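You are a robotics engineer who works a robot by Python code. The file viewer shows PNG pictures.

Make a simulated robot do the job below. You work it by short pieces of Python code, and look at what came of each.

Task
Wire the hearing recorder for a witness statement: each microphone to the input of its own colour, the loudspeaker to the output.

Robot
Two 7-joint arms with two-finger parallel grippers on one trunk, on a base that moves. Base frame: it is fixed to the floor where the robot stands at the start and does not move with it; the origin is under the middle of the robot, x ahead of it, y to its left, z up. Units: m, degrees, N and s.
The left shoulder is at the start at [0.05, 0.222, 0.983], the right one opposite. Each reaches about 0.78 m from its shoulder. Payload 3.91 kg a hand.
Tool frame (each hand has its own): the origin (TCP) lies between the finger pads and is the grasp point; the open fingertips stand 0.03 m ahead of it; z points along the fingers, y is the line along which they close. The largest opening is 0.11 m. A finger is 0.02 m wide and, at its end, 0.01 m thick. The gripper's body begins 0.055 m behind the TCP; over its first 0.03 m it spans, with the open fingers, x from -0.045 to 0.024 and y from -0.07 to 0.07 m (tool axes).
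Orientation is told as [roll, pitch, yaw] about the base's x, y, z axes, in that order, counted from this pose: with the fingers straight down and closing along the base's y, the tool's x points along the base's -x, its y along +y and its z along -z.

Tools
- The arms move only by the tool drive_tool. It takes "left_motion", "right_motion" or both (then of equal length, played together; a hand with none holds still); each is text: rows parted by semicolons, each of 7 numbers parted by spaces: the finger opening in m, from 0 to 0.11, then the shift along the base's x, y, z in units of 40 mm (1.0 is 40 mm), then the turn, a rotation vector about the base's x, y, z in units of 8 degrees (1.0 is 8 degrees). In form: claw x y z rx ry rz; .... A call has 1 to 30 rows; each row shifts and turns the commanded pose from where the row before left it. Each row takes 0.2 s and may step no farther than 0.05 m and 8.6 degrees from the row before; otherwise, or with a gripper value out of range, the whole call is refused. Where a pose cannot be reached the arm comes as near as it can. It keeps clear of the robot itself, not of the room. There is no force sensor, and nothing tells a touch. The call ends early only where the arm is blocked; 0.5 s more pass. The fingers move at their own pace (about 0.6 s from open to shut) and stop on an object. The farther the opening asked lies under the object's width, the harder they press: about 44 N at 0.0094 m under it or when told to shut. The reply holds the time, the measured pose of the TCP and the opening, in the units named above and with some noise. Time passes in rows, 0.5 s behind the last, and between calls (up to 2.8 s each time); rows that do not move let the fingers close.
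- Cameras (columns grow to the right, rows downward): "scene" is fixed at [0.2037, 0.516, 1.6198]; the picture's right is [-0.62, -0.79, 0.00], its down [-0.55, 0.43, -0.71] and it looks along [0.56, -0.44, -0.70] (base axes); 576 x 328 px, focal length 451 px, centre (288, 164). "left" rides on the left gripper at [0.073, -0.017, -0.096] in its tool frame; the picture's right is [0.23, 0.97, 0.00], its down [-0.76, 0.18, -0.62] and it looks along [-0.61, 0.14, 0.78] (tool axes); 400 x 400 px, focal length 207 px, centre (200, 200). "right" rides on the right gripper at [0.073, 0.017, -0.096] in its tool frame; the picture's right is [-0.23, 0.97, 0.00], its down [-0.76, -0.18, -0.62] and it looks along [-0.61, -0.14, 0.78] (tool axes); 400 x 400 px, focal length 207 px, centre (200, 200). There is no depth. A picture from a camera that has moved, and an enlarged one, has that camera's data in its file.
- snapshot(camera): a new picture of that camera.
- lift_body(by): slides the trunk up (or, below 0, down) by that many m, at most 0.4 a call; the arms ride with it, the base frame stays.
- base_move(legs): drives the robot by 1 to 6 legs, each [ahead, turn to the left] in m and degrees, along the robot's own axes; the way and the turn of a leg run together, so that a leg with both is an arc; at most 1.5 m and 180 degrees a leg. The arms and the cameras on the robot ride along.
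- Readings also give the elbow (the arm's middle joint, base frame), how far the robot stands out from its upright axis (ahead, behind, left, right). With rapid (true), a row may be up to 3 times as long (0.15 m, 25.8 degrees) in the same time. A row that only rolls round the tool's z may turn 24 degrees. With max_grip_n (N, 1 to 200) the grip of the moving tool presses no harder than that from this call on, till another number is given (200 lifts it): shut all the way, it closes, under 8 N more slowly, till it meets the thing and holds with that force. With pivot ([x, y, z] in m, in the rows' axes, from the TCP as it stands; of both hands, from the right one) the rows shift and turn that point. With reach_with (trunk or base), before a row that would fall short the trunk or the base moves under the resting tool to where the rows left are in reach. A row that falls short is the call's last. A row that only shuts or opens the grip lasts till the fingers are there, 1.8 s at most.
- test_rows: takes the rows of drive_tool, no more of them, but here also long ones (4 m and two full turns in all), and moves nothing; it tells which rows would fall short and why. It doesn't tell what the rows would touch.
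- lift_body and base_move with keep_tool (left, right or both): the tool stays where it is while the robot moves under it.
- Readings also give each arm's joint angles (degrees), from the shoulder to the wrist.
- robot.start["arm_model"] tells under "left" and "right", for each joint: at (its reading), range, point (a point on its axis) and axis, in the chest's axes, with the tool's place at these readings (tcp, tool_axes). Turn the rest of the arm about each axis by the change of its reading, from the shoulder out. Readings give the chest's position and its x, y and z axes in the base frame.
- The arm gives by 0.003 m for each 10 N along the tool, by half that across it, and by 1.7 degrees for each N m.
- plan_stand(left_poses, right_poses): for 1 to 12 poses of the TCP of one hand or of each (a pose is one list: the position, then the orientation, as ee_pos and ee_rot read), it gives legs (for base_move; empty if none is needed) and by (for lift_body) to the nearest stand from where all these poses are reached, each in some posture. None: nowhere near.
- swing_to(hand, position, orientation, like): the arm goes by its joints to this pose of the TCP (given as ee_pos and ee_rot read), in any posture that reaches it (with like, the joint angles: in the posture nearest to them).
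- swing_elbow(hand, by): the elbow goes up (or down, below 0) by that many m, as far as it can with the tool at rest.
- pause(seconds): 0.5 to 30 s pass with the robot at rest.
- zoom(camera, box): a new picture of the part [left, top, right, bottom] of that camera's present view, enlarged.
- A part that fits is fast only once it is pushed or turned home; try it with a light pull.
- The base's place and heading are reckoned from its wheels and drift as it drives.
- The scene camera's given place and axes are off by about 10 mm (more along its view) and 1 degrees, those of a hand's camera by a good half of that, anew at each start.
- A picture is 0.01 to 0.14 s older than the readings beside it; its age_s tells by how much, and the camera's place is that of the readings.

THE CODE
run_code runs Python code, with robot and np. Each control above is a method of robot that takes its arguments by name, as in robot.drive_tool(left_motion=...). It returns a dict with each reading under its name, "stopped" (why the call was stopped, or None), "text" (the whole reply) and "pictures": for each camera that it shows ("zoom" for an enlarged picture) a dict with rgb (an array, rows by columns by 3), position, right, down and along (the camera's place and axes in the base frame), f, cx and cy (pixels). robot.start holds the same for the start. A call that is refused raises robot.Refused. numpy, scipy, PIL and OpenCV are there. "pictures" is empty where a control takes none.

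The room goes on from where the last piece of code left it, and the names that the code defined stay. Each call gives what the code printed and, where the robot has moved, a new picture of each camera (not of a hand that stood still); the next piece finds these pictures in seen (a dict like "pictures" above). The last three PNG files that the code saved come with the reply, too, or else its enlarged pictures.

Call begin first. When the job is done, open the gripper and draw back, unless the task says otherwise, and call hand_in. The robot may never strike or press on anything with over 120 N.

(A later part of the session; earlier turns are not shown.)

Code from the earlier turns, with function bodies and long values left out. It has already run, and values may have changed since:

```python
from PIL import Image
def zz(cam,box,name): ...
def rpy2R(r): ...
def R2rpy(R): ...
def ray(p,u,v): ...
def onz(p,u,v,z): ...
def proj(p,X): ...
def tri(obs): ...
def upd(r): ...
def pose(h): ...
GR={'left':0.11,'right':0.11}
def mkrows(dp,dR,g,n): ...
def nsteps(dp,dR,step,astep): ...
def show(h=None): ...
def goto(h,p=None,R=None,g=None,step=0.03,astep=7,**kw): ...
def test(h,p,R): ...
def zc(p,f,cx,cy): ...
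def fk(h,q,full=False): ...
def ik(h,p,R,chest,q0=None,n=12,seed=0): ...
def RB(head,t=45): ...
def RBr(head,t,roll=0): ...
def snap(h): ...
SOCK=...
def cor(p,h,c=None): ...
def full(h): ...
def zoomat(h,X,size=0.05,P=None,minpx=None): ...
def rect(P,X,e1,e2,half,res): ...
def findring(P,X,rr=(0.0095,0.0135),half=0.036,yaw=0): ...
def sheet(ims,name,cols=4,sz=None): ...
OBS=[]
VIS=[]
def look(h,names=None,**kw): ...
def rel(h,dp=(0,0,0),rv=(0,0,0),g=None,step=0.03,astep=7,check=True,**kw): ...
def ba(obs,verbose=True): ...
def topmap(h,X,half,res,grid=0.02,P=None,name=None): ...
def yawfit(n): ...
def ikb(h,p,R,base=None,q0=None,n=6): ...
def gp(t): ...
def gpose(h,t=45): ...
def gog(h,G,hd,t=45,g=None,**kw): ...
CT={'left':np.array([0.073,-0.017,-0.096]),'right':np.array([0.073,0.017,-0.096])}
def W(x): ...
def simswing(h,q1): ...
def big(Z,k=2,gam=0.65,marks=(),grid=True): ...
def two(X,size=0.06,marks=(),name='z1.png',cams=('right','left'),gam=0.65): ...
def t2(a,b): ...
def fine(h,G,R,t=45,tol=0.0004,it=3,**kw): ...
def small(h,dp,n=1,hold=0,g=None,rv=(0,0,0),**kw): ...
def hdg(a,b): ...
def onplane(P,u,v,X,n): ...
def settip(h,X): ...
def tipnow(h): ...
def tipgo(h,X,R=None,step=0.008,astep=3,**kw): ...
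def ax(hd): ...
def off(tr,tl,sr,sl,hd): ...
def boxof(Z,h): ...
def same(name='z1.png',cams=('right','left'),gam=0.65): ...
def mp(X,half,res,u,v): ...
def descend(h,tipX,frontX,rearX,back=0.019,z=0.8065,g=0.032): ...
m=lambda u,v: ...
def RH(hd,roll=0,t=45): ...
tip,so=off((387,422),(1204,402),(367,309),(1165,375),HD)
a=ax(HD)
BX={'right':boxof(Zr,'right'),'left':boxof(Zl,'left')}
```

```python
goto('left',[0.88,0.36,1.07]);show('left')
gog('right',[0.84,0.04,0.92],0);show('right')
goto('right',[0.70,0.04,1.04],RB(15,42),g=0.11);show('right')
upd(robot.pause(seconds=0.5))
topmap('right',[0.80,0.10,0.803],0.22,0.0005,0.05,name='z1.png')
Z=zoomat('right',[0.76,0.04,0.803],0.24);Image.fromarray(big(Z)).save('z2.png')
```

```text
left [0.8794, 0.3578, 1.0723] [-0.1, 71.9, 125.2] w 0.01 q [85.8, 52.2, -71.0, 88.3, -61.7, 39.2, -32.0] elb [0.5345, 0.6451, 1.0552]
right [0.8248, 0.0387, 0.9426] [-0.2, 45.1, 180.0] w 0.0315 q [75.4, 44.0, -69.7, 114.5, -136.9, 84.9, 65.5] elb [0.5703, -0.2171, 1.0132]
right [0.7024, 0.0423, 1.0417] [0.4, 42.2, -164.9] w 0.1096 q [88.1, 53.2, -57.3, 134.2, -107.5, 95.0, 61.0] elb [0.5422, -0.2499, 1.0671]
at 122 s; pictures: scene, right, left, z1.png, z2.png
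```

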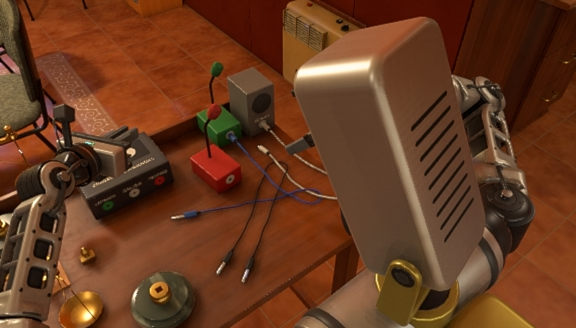

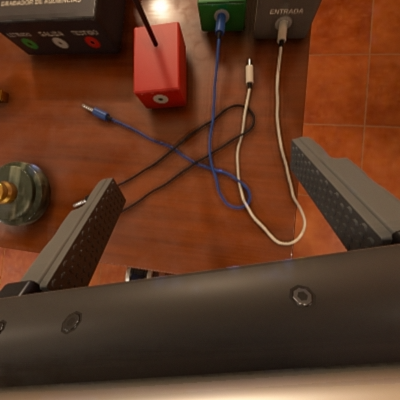

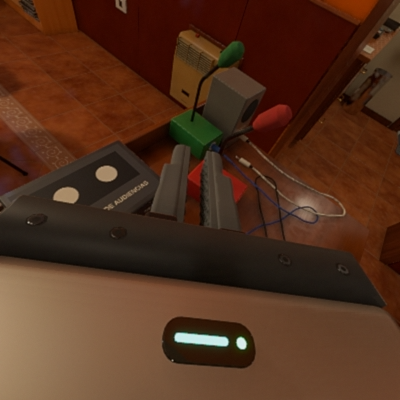

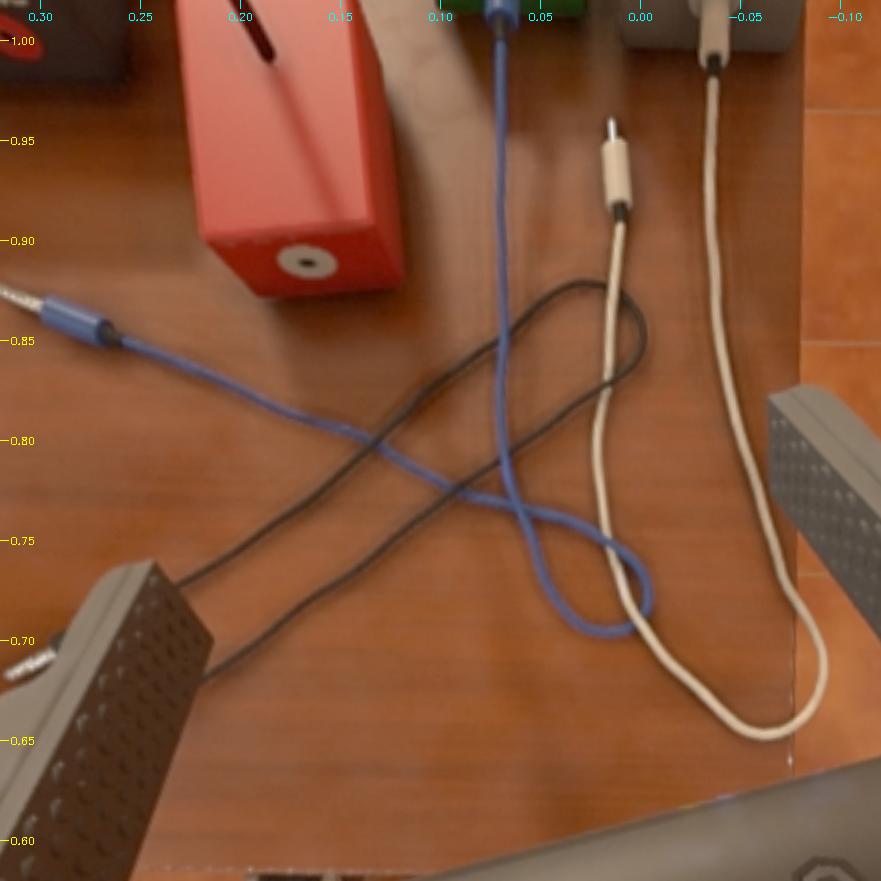

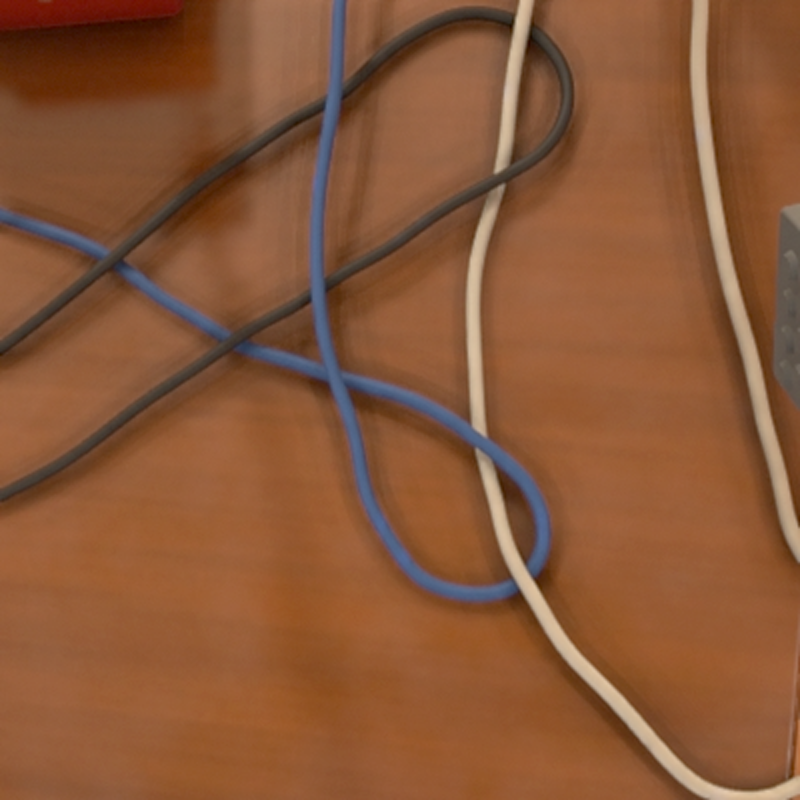

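```python
goto('right',[0.72,0.0,1.12],RB(15,50));show('right')
goto('left',[0.80,0.40,1.14]);show('left')
r=upd(robot.base_move(legs=[[-0.22,0],[0,34],[0.31,0],[0,-34.7]]));print(r['text'])
```

```text
right [0.7195, 0.0, 1.1199] [-0.2, 50.2, -165.2] w 0.1096 q [92.8, 58.9, -49.2, 127.6, -102.7, 92.9, 50.0] elb [0.5154, -0.2683, 1.0814]
left [0.8001, 0.4026, 1.139] [-0.1, 71.9, 125.2] w 0.01 q [90.8, 66.8, -65.9, 102.1, -58.9, 46.2, -24.2] elb [0.4703, 0.6871, 1.0768]
clock: 131.3
left_ee_pos: [0.8368, 0.572, 1.1388]
left_ee_rot: [-0.2, 72.0, 124.7]
left_width: 0.01
left_joint angles: [90.7, 66.6, -65.8, 101.9, -58.9, 46.2, -24.2]
left_elbow: [0.5116, 0.8566, 1.0785]
right_ee_pos: [0.7532, 0.1709, 1.1206]
right_ee_rot: [-0.4, 50.1, -165.6]
right_width: 0.1096
right_joint angles: [91.4, 59.7, -49.4, 128.8, -103.5, 91.8, 50.5]
right_elbow: [0.545, -0.1017, 1.0838]
trunk travel left (down, up): [-0.311, 0.172]
robot x, y, heading: [0.3306, 0.3661, 0.4]
stands out: [0.539, 0.293, 0.555, 0.541]
chest position: [0.3308, 0.3705, 1.0686]
chest axes: [[1.0, 0.0065, 0.0], [-0.0065, 1.0, 0.0], [0.0, 0.0, 1.0]]
at 131 s; pictures: scene, right, left
```

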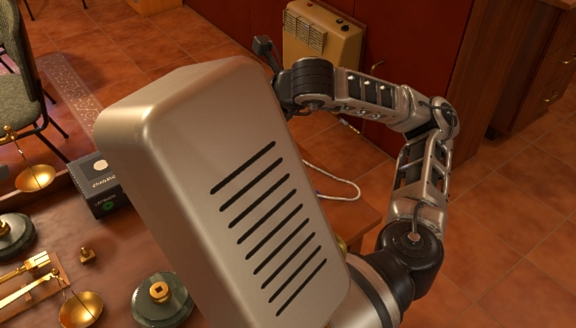

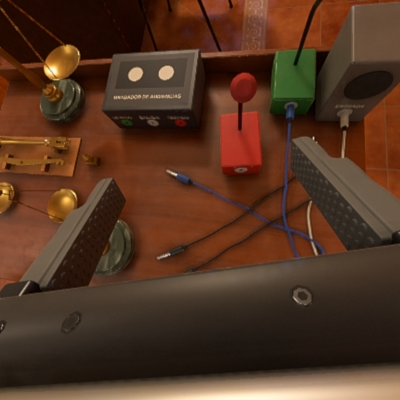

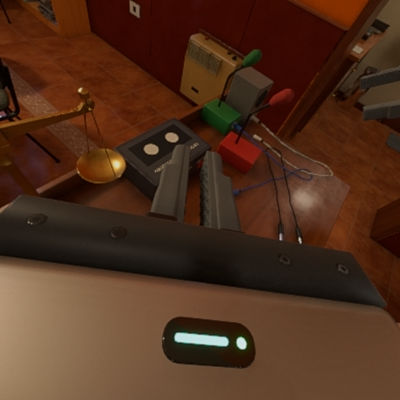

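```python
R=RB(-68,70);pL=np.array([0.87,0.665,1.11])-R@CT['left'];print(pL)
goto('left',pL,R);show('left')
goto('right',[0.76,0.28,1.0],RB(15,52),g=0.035);show('right')
goto('right',[0.83,0.34,0.93],RB(10,52));show('right')
upd(robot.pause(seconds=0.5))
VIS.clear();n0=len(OBS)
look('right',['letrado','salida','testigo','rmic']);look('left',['letrado','salida','testigo'])
sheet(VIS,'z1.png',4)
for n in ['letrado','salida','testigo']:
    o=[(cor(o['P'],o['h']),*o['uv']) for o in OBS[n0:] if o['n']==n]
    if len(o)>1:print(n,tri(o),SOCK[n])
```

```text
[0.8787 0.5981 1.0086]
left [0.8772, 0.5956, 1.0098] [-0.1, 70.2, 111.7] w 0.01 q [71.5, 59.2, -61.7, 82.6, -43.5, 56.7, -61.8] elb [0.5401, 0.8386, 1.0239]
right [0.7605, 0.279, 0.9981] [0.0, 52.2, -165.1] w 0.0344 q [78.9, 41.7, -67.1, 135.9, -135.5, 91.6, 70.0] elb [0.6119, -0.035, 1.0325]
right [0.8287, 0.3412, 0.9316] [0.2, 51.9, -169.4] w 0.0344 q [73.9, 26.7, -77.6, 115.6, -150.9, 86.0, 73.1] elb [0.6477, 0.0327, 1.0008]
94 right letrado [0.9732 0.4176 0.8319] r 0.0122 ok 1.00 rms 0.00003 sc 4.8
95 right salida [0.9724 0.3529 0.832 ] r 0.0122 ok 1.00 rms 0.00003 sc 13.6
96 right testigo [0.9715 0.2884 0.8324] r 0.0122 ok 1.00 rms 0.00002 sc 7.8
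97 left letrado [0.9732 0.411  0.8157] r 0.0142 ok 0.53 rms 0.00024 sc 3.2
98 left salida [0.9724 0.3542 0.833 ] r 0.0124 ok 0.85 rms 0.00008 sc 5.8
99 left testigo [0.9715 0.2905 0.8334] r 0.0124 ok 0.94 rms 0.00015 sc 2.2
letrado (array([0.972 , 0.4194, 0.8281]), [array([-2.1, 18. ]), array([ -5.4, -10.1])]) [0.9732 0.4171 0.8338]
salida (array([0.9728, 0.3529, 0.8318]), [array([ 0.1, -0.8]), array([0.2, 0.4])]) [0.9724 0.3532 0.8334]
testigo (array([0.9721, 0.2883, 0.8317]), [array([ 0.1, -0.3]), array([0. , 0.1])]) [0.9715 0.2892 0.8332]
at 136 s; pictures: scene, right, left, z1.png
```

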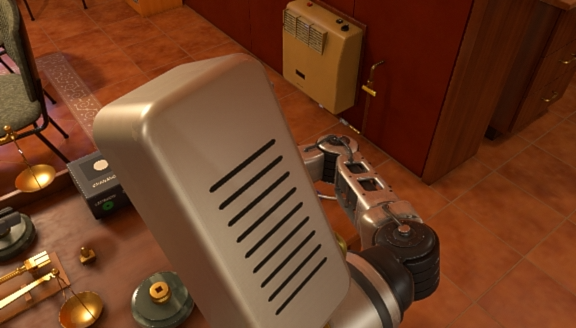

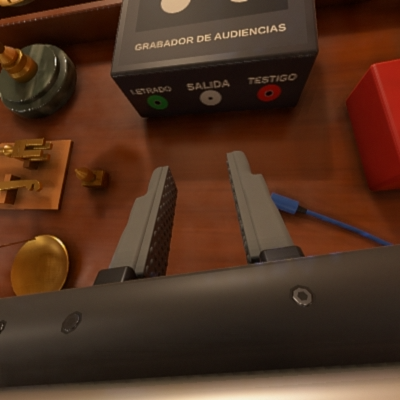

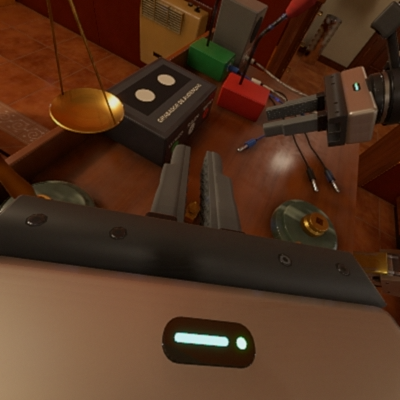

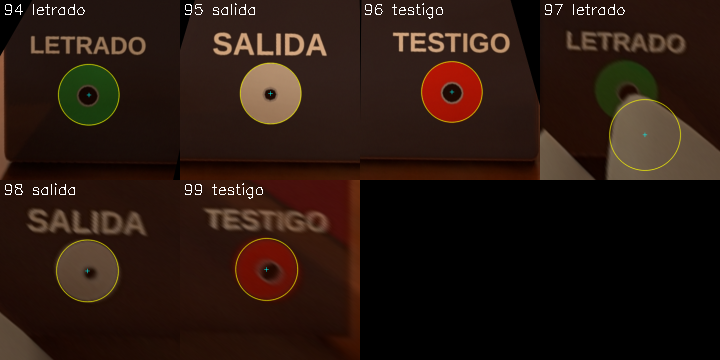

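```python
OBS[97]['bad']=True
SOCK['letrado']=np.array([0.9735,0.4172,0.832]);SOCK['salida']=np.array([0.9728,0.3529,0.832]);SOCK['testigo']=np.array([0.972,0.2885,0.832])
small('left',[0,0,0],g=0.11)
gog('right',[0.835,0.30,0.89],45,t=25);show('right')
gog('right',[0.848,0.27,0.86],68,t=10);show('right')
upd(robot.pause(seconds=0.5))
Xm=[0.86,0.285,0.807];topmap('right',Xm,0.06,0.00015,0.01,name='z1.png');
```

```text
cmd [0 0 0] got [-0.1  0.  -0.1] G [0.8871 0.5763 0.9967] [0.0, 70.1, 111.9] w 0.1097 t 137.1
right [0.8333, 0.2977, 0.9136] [0.0, 24.9, -135.1] w 0.0344 q [80.0, 34.5, -72.1, 100.1, -104.2, 79.6, 18.9] elb [0.6378, -0.0032, 1.0241]
right [0.8509, 0.2733, 0.8873] [0.0, 10.0, -111.9] w 0.0344 q [82.5, 28.0, -76.2, 82.3, -95.4, 89.6, -14.8] elb [0.6486, 0.0267, 1.0304]
at 141 s; pictures: scene, right, left, z1.png
```

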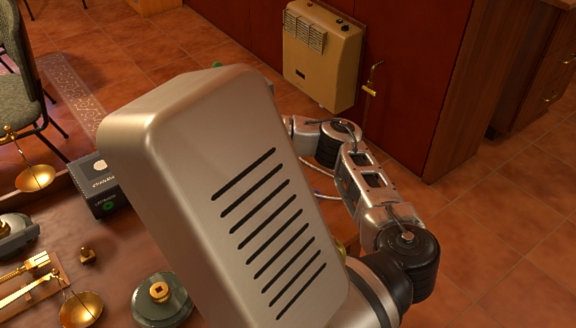

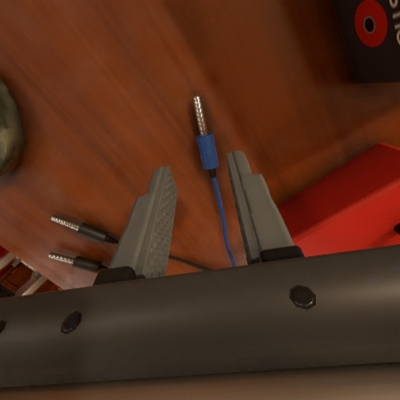

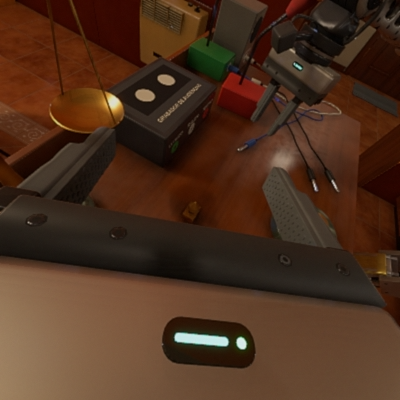

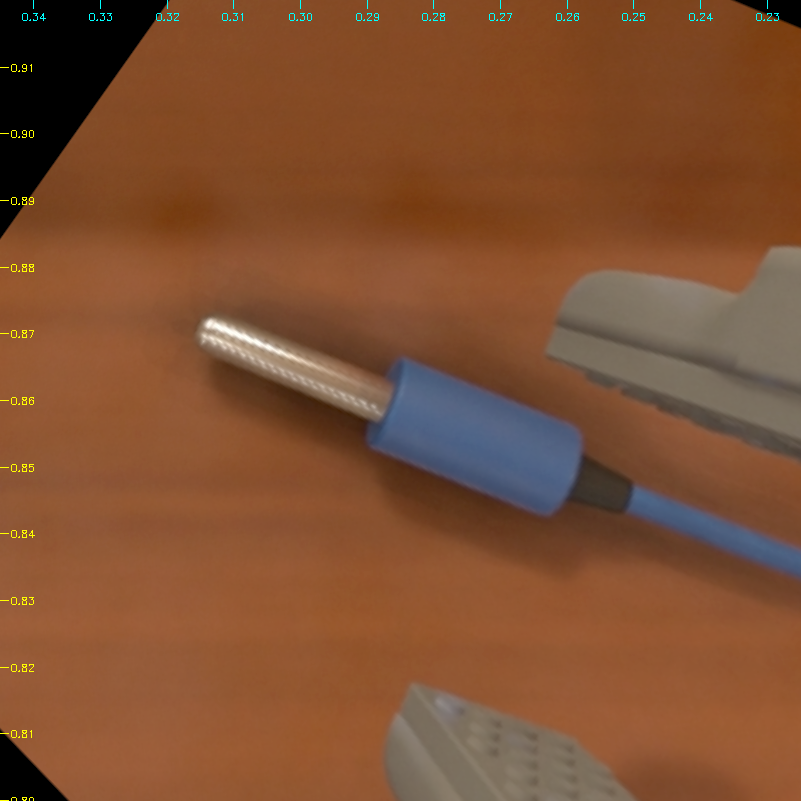

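```python
def descend(h,tipX,frontX,rearX,back=0.019,z=0.8065,g=0.032,t=45):
    hd=hdg(tipX,rearX);G=frontX-back*ax(hd);G[2]=z
    R=RB(hd,t);p,Rc=pose(h);tp=G-R@gp(t)
    print('heading',hd,'G',G)
    d=tp-p;up=max(0,-d[2]-0.02)
    GR[h]=g
    rows=mkrows(np.array([d[0],d[1],-up]),R@Rc.T,g,4)+mkrows(np.array([0,0,d[2]+up]),np.eye(3),g,4)+mkrows(np.zeros(3),np.eye(3),g,1)
    r=upd(robot.drive_tool(**{h+'_motion':';'.join(rows)}))
    if 'short' in r['text']:print(r['text'])
    print('G now',gpose(h,t)[0],r[h+'_ee_rot']);return G,hd
m=lambda u,v:mp(Xm,0.06,0.00015,u,v)
G,hd=descend('right',m(198,329),m(385,402),m(567,473),back=0.023,z=0.8075,t=10)
small('right',[0,0,0],g=0.0,hold=2)
small('right',[0,0.005,0.02],n=3)
gog('right',[0.855,0.33,0.83],60,t=10,step=0.01,astep=3);show('right')
Z=zoomat('left',[0.8,0.12,0.81],0.4);Image.fromarray(big(Z)).save('z1.png')
```

```text
heading 68.68208772453839 G [0.8513 0.2658 0.8075]
G now [0.852  0.2658 0.8063] [-0.1, 9.9, -111.5]
cmd [0 0 0] got [-0.1  0.   0. ] G [0.8532 0.2689 0.8053] [-0.1, 9.9, -111.5] w 0.0115 t 143.7
cmd [ 0.  5. 20.] got [-1.8  4.2 20.1] G [0.8514 0.273  0.8254] [0.0, 9.9, -111.5] w 0.0115 t 144.7
right [0.8556, 0.3347, 0.855] [0.2, 9.8, -119.9] w 0.0115 q [80.4, 17.8, -78.8, 75.8, -100.6, 85.7, -3.2] elb [0.6671, 0.0757, 1.014]
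at 147 s; pictures: scene, right, z1.png
```

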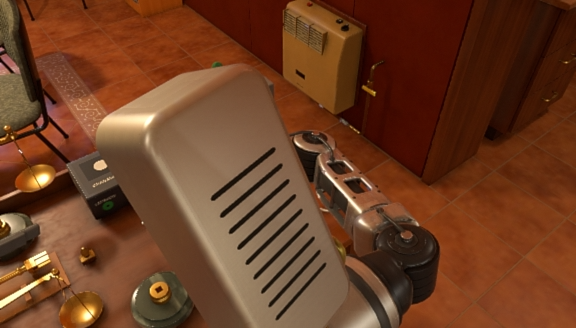

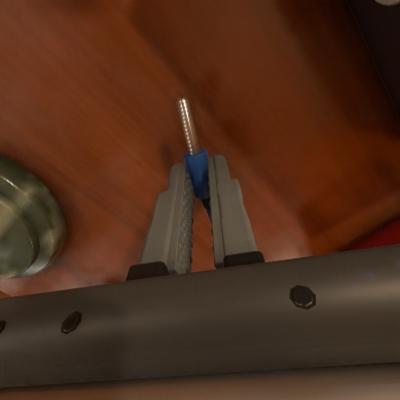

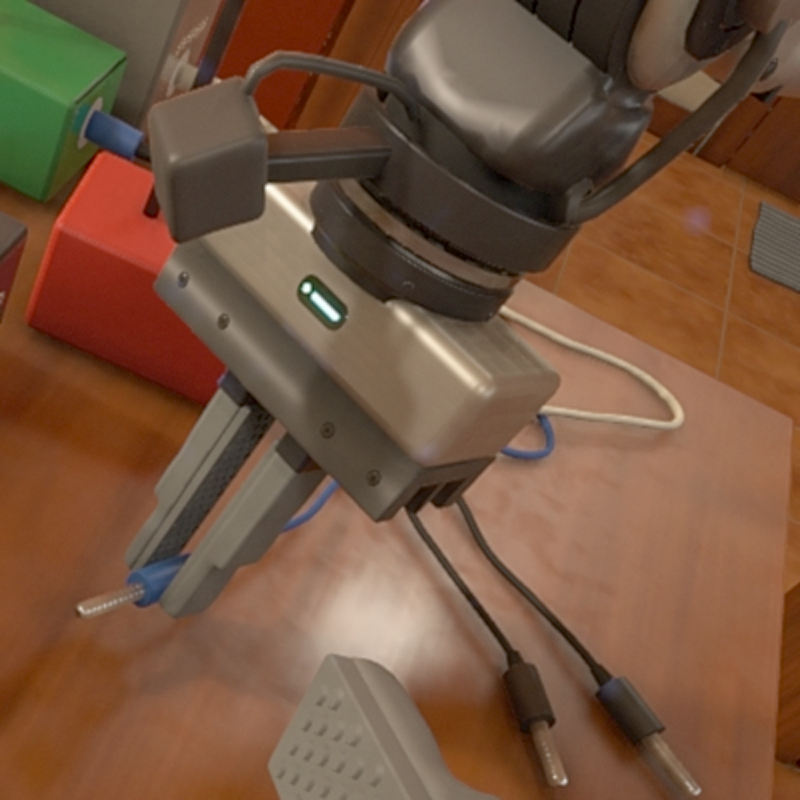

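```python
gog('right',[0.865,0.385,0.825],40,t=10,step=0.01,astep=3)
gog('right',[0.865,0.385,0.8075],40,t=10,step=0.006)
small('right',[0,0,0],g=0.035,hold=1)
small('right',[0,0,0.05],n=3)
goto('right',[0.77,0.27,1.0],RB(20,35));show('right')
upd(robot.pause(seconds=0.5))
topmap('right',[0.82,0.22,0.803],0.26,0.0006,0.05,name='z1.png',P=full('right'))
Z=zoomat('left',[0.8,0.08,0.81],0.4);Image.fromarray(big(Z)).save('z2.png')
```

```text
cmd [0 0 0] got [0.  0.1 0. ] G [0.8665 0.3881 0.8069] [0.1, 9.9, -139.9] w 0.0345 t 150.4
cmd [ 0.  0. 50.] got [ 1.4 -0.1 48.5] G [0.8679 0.388  0.8554] [0.1, 9.9, -139.9] w 0.0345 t 151.4
right [0.7711, 0.2698, 0.9999] [-0.3, 35.0, -160.3] w 0.0345 q [88.0, 41.6, -67.4, 123.0, -110.0, 90.9, 58.1] elb [0.6174, -0.0341, 1.0599]
at 154 s; pictures: scene, right, z1.png, z2.png
```

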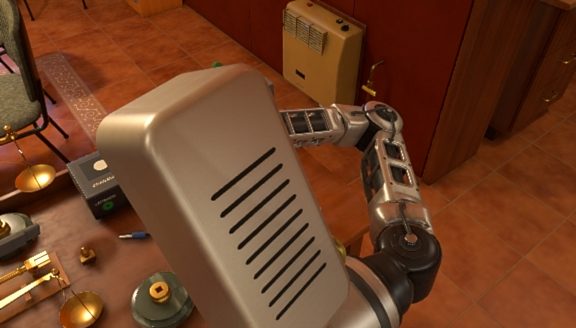

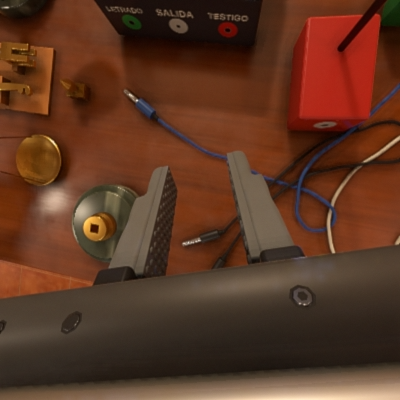

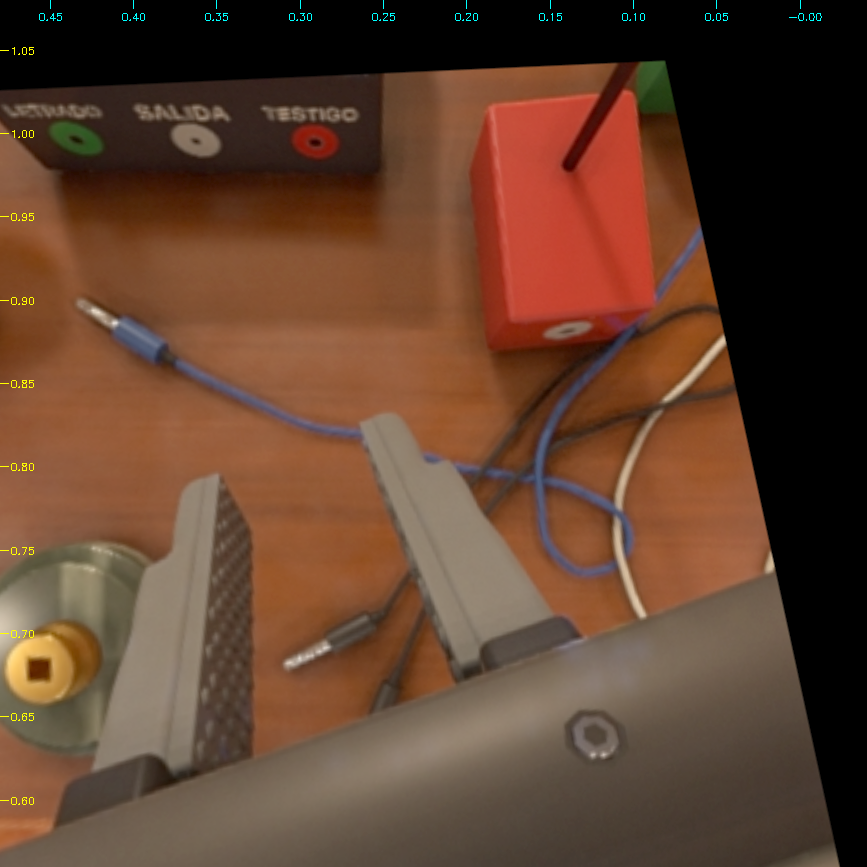

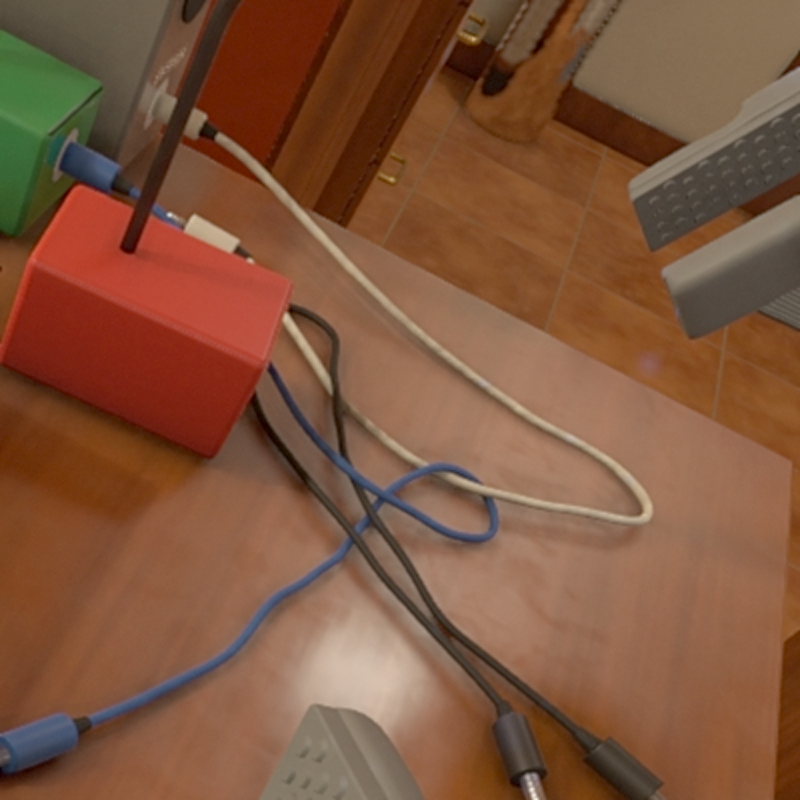

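```python
gog('right',[0.867,0.384,0.86],52,g=0.035);show('right')
upd(robot.pause(seconds=0.5))
Xm=[0.88,0.40,0.807];topmap('right',Xm,0.06,0.00015,0.01,name='z1.png');
```

```text
right [0.8598, 0.3742, 0.8794] [0.0, 44.9, -127.8] w 0.0345 q [72.6, 30.0, -76.2, 97.4, -115.9, 52.8, 16.3] elb [0.6376, 0.0168, 0.9862]
at 156 s; pictures: scene, right, z1.png
```

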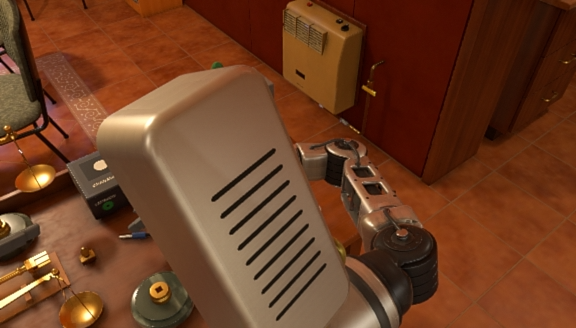

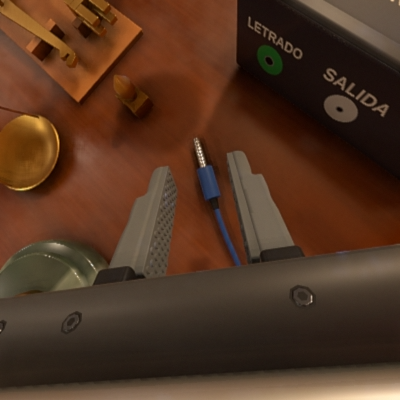

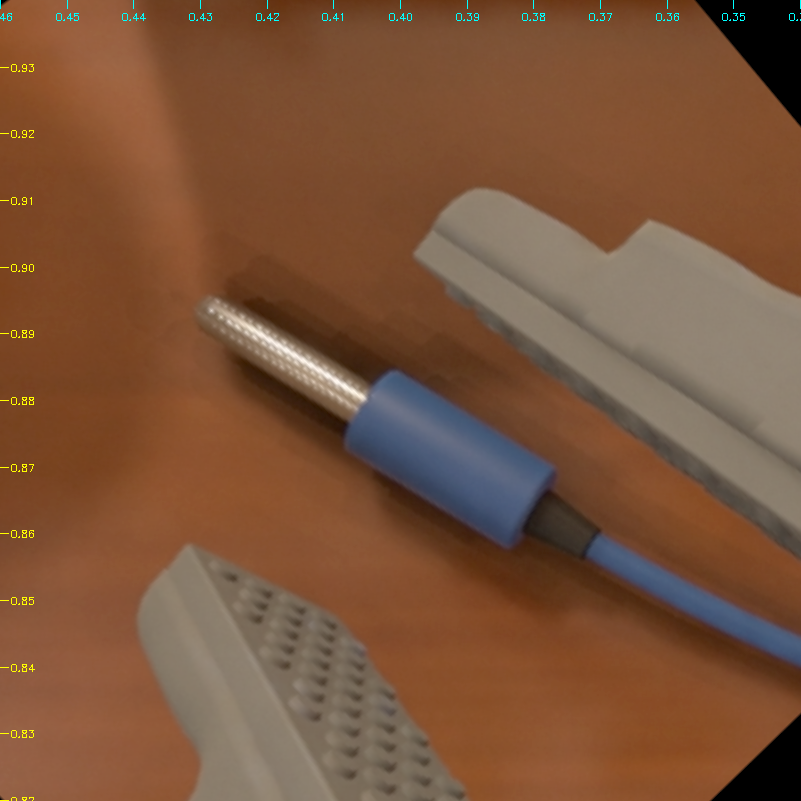

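```python
G,hd=descend('right',m(198,305),m(366,407),m(534,508))
small('right',[0,0,0],g=0.0,hold=2)
BX['right']=[150,95,250,195]
Zr0=cor(robot.zoom(camera='right',box=BX['right'])['pictures']['zoom'],'right');P0=pose('right')
small('right',[0,0,0.035],n=4)
HD=-0.7
gog('right',[0.895,0.415,0.84],HD,step=0.01,astep=4);show('right')
upd(robot.pause(seconds=0.5))
Zr1=cor(robot.zoom(camera='right',box=BX['right'])['pictures']['zoom'],'right')
sheet([big(Zr0),big(Zr1)],'z1.png')
Zr,Zl=two(SOCK['letrado']-[0.028,0,0],size=0.1,name='z2.png',gam=0.55)
```

```text
heading 58.861027563021175 G [0.8691 0.3888 0.8065]
G now [0.8684 0.3876 0.806 ] [0.1, 45.1, -121.3]
cmd [0 0 0] got [0.  0.  0.1] G [0.8684 0.3876 0.8061] [0.1, 45.1, -121.3] w 0.0116 t 158.9
cmd [ 0.  0. 35.] got [ 1.  -0.5 36.2] G [0.8694 0.3871 0.8423] [0.1, 45.1, -121.3] w 0.0116 t 160.2
right [0.8817, 0.4166, 0.8617] [0.0, 45.0, 179.5] w 0.0116 q [73.0, 5.4, -81.8, 84.7, -151.7, 85.0, 78.3] elb [0.6663, 0.1397, 0.9777]
at 164 s; pictures: scene, right, z1.png, z2.png
```

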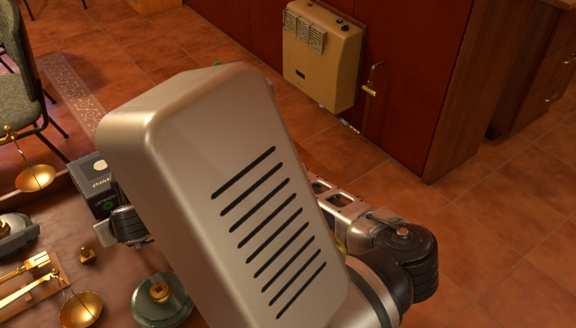

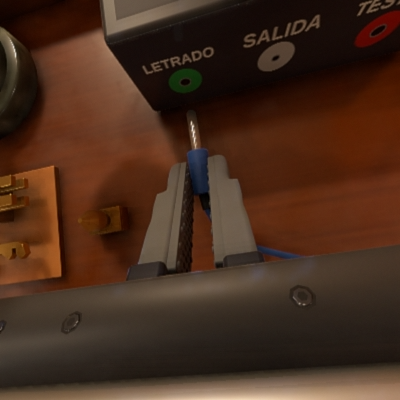

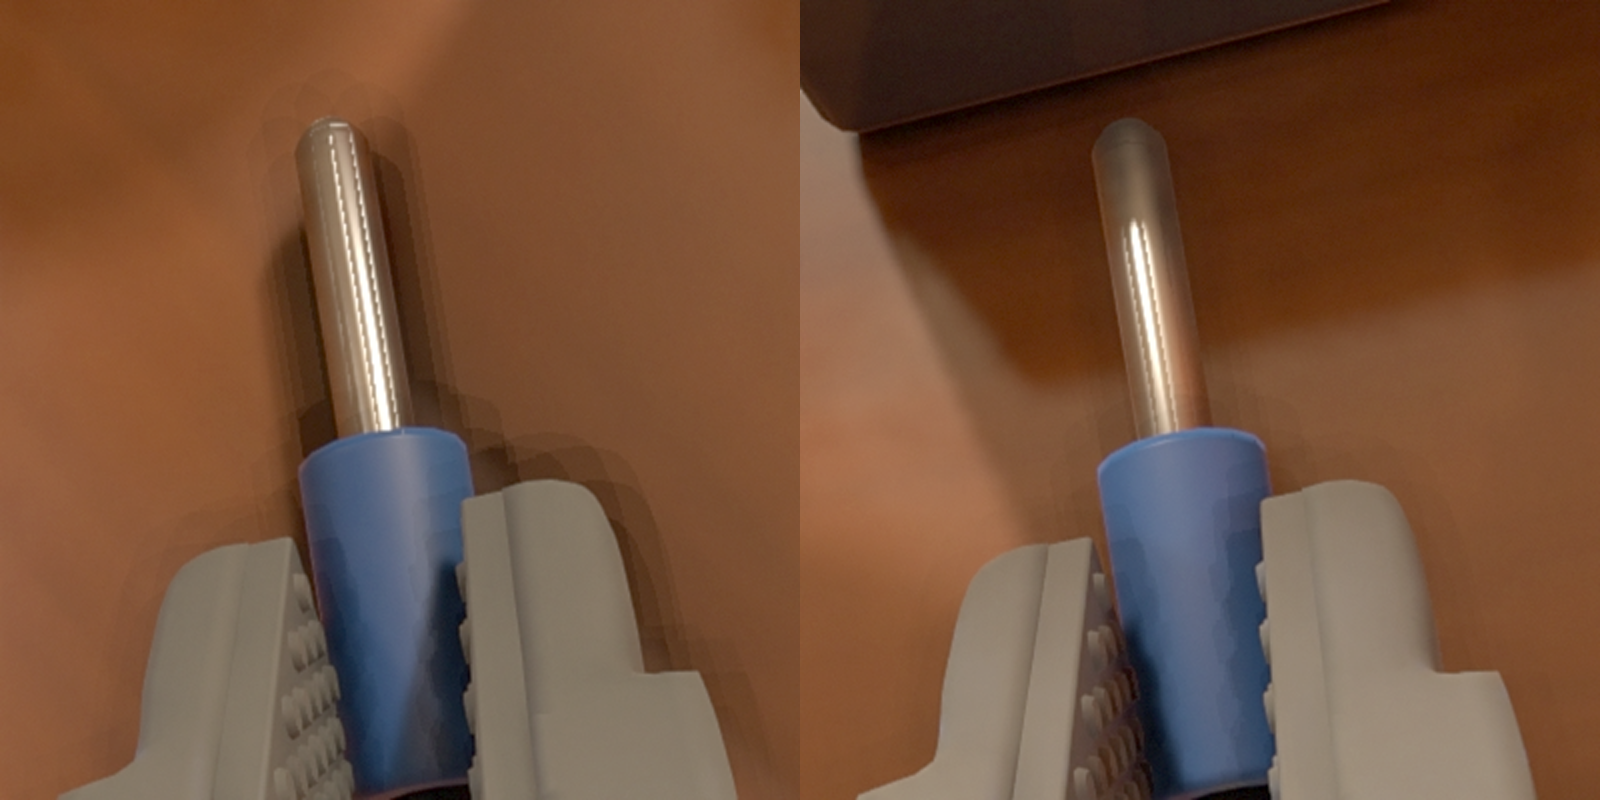

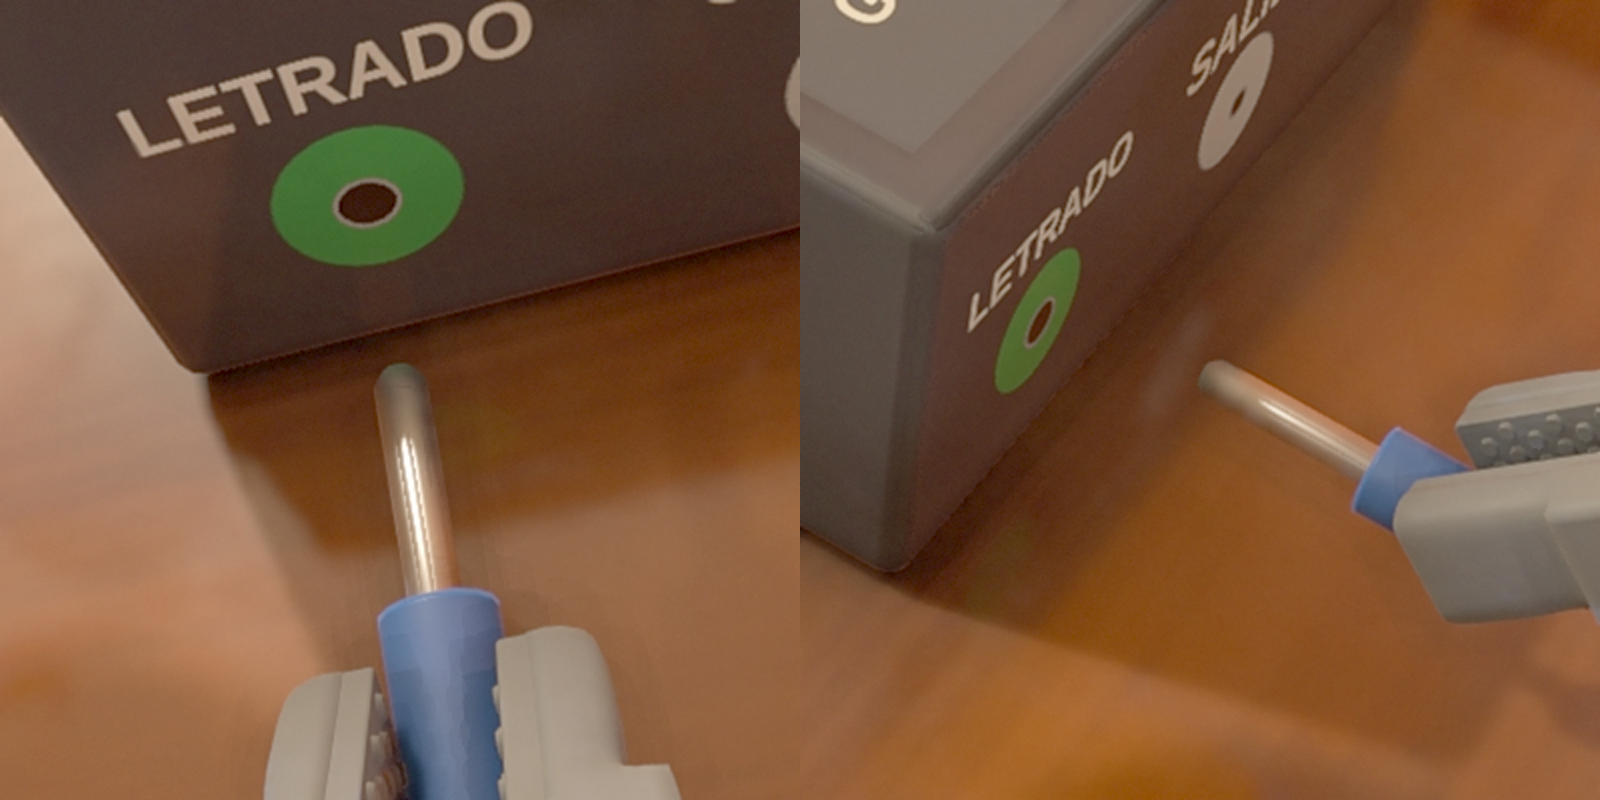

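```python
tip,so=off((401,390),(1216,377),(367,202),(1040,322),HD)
bf,e=t2((439,611),(1376,470));print('plug heading',hdg(tip,bf),'pitch',np.degrees(np.arcsin((tip-bf)[2]/np.linalg.norm(tip-bf))))
a_=onz(Zr,205/2,373/2,0.80);b_=onz(Zr,799/2,227/2,0.80);print(hdg(a_,b_)-90)
a=ax(HD)
small('right',so-0.007*a-tip,n=5,hold=2)
Zr,Zl=two(so-[0.008,0,0],size=0.04,gam=0.55)
```

```text
tip [0.9438 0.4166 0.8389] [array([-0. , -2.2]), array([0.9, 1.4])] sock [0.9733 0.4175 0.8322] [array([ 0. , -0.2]), array([0.1, 0.1])]
ahead 29.46 left 1.26 up -6.70 mm
plug heading -0.5357729214778633 pitch 1.0492756245342225
-0.8940025289860927
cmd [22.5  1.  -6.7] got [22.9  0.1 -6.9] G [0.9185 0.4169 0.8324] [0.0, 45.0, 179.6] w 0.0116 t 165.6
at 166 s; pictures: scene, right, z1.png
```

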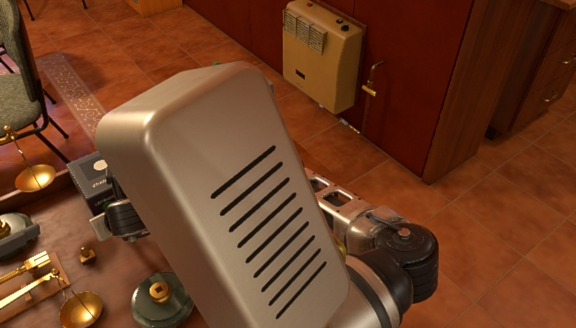

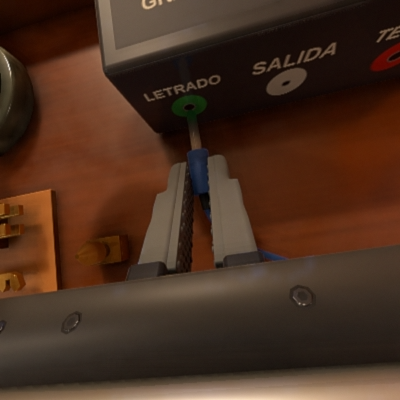

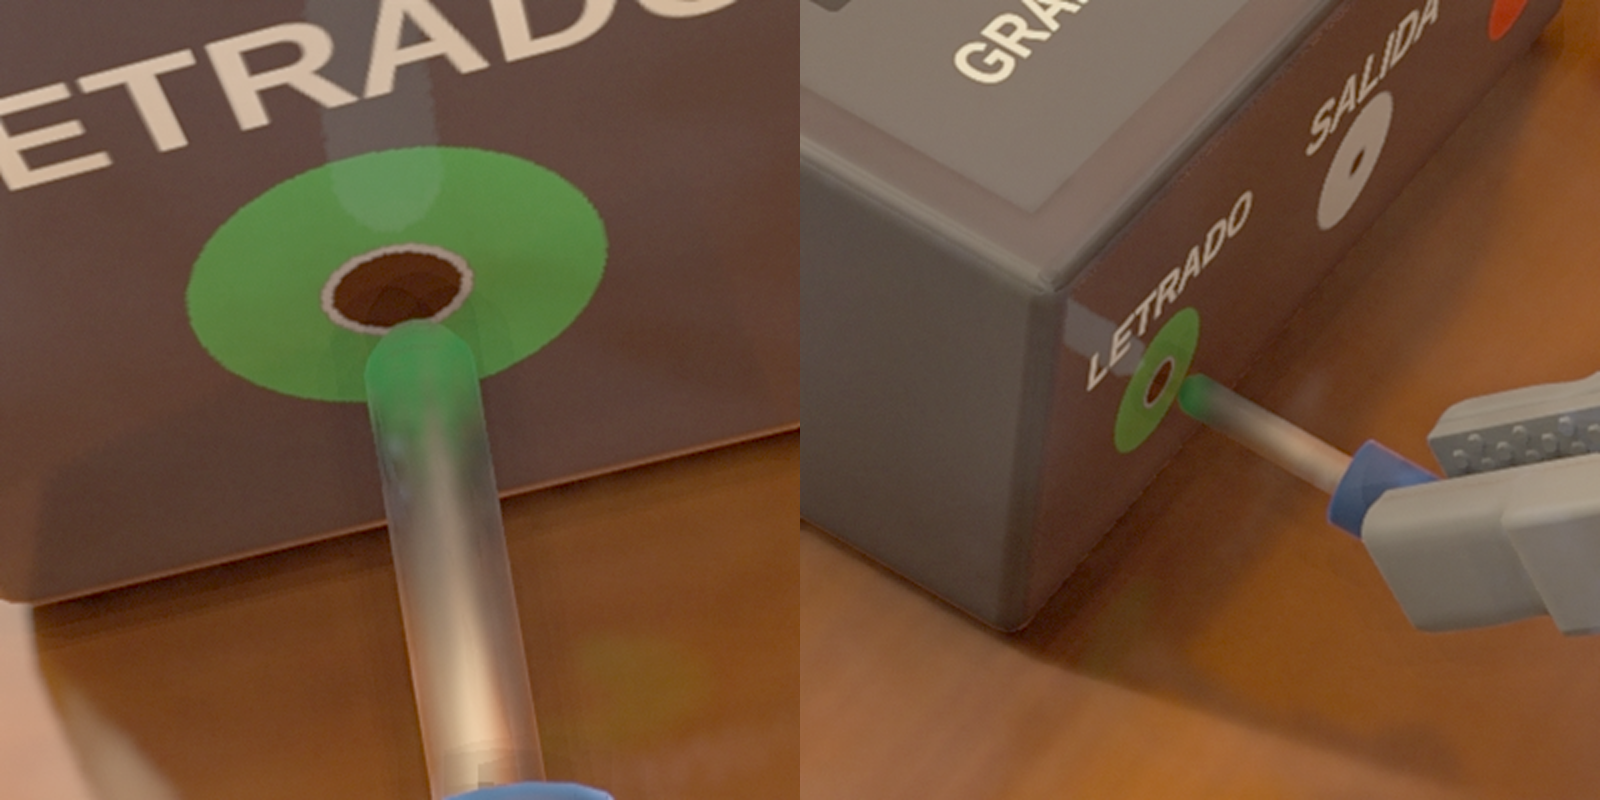

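```python
tip,so=off((421,375),(1198,395),(397,289),(1160,381),HD)
d=so-tip;lat=d-a*(d@a)
small('right',lat+0.001*a,n=2,hold=1)
small('right',0.008*a,n=5,hold=1)
BX={'right':[150,85,240,175],'left':boxof(Zl,'left')}
Zr,Zl=same('z1.png',gam=0.55)
```

```text
tip [0.9672 0.4159 0.8319] [array([-0.1, -2.1]), array([0.4, 0.6])] sock [0.9734 0.4165 0.8312] [array([-0.1, -3.2]), array([0.6, 1. ])]
ahead 6.23 left 0.66 up -0.80 mm
cmd [ 1.   0.6 -0.8] got [ 0.3 -0.3  0.1] G [0.9188 0.4166 0.8325] [0.0, 45.0, 179.6] w 0.0116 t 166.3
cmd [ 8.  -0.1  0. ] got [ 8.2  1.7 -0.8] G [0.927  0.4184 0.8318] [0.0, 45.2, 179.8] w 0.0116 t 167.6
at 168 s; pictures: scene, right, z1.png
```

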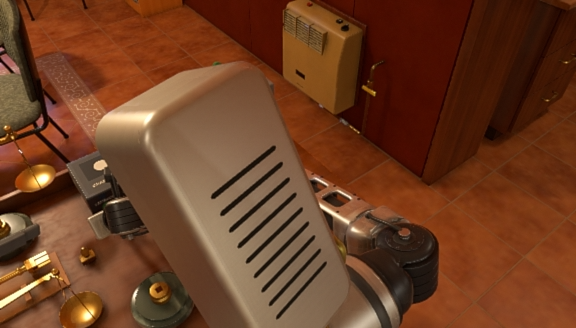

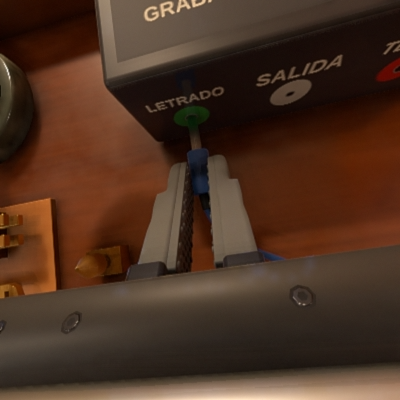

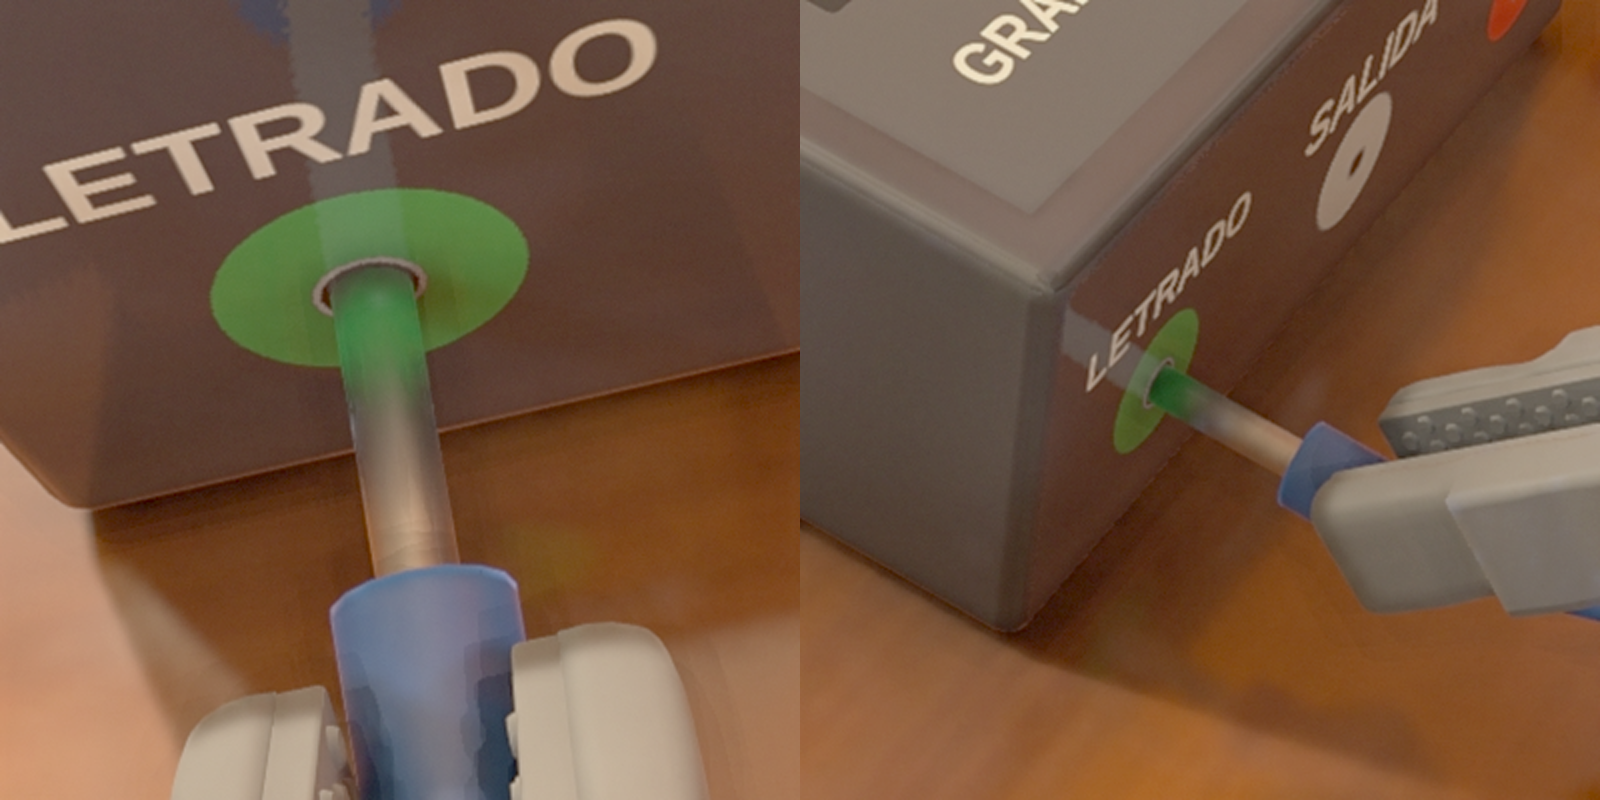

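```python
small('right',0.018*a,n=10,hold=1)
Zr,Zl=same('z1.png',gam=0.55)
small('right',0.009*a,n=6,hold=1)
Zr,Zl=same('z2.png',gam=0.55)
```

```text
cmd [18.  -0.2  0. ] got [13.8  0.3  1. ] G [0.9408 0.4187 0.8328] [0.2, 44.9, 179.4] w 0.0116 t 169.9
cmd [ 9.  -0.1  0. ] got [ 8.4 -0.5 -0.1] G [0.9492 0.4181 0.8327] [0.3, 44.6, 179.5] w 0.0116 t 171.4
at 171 s; pictures: scene, right, z1.png, z2.png
```

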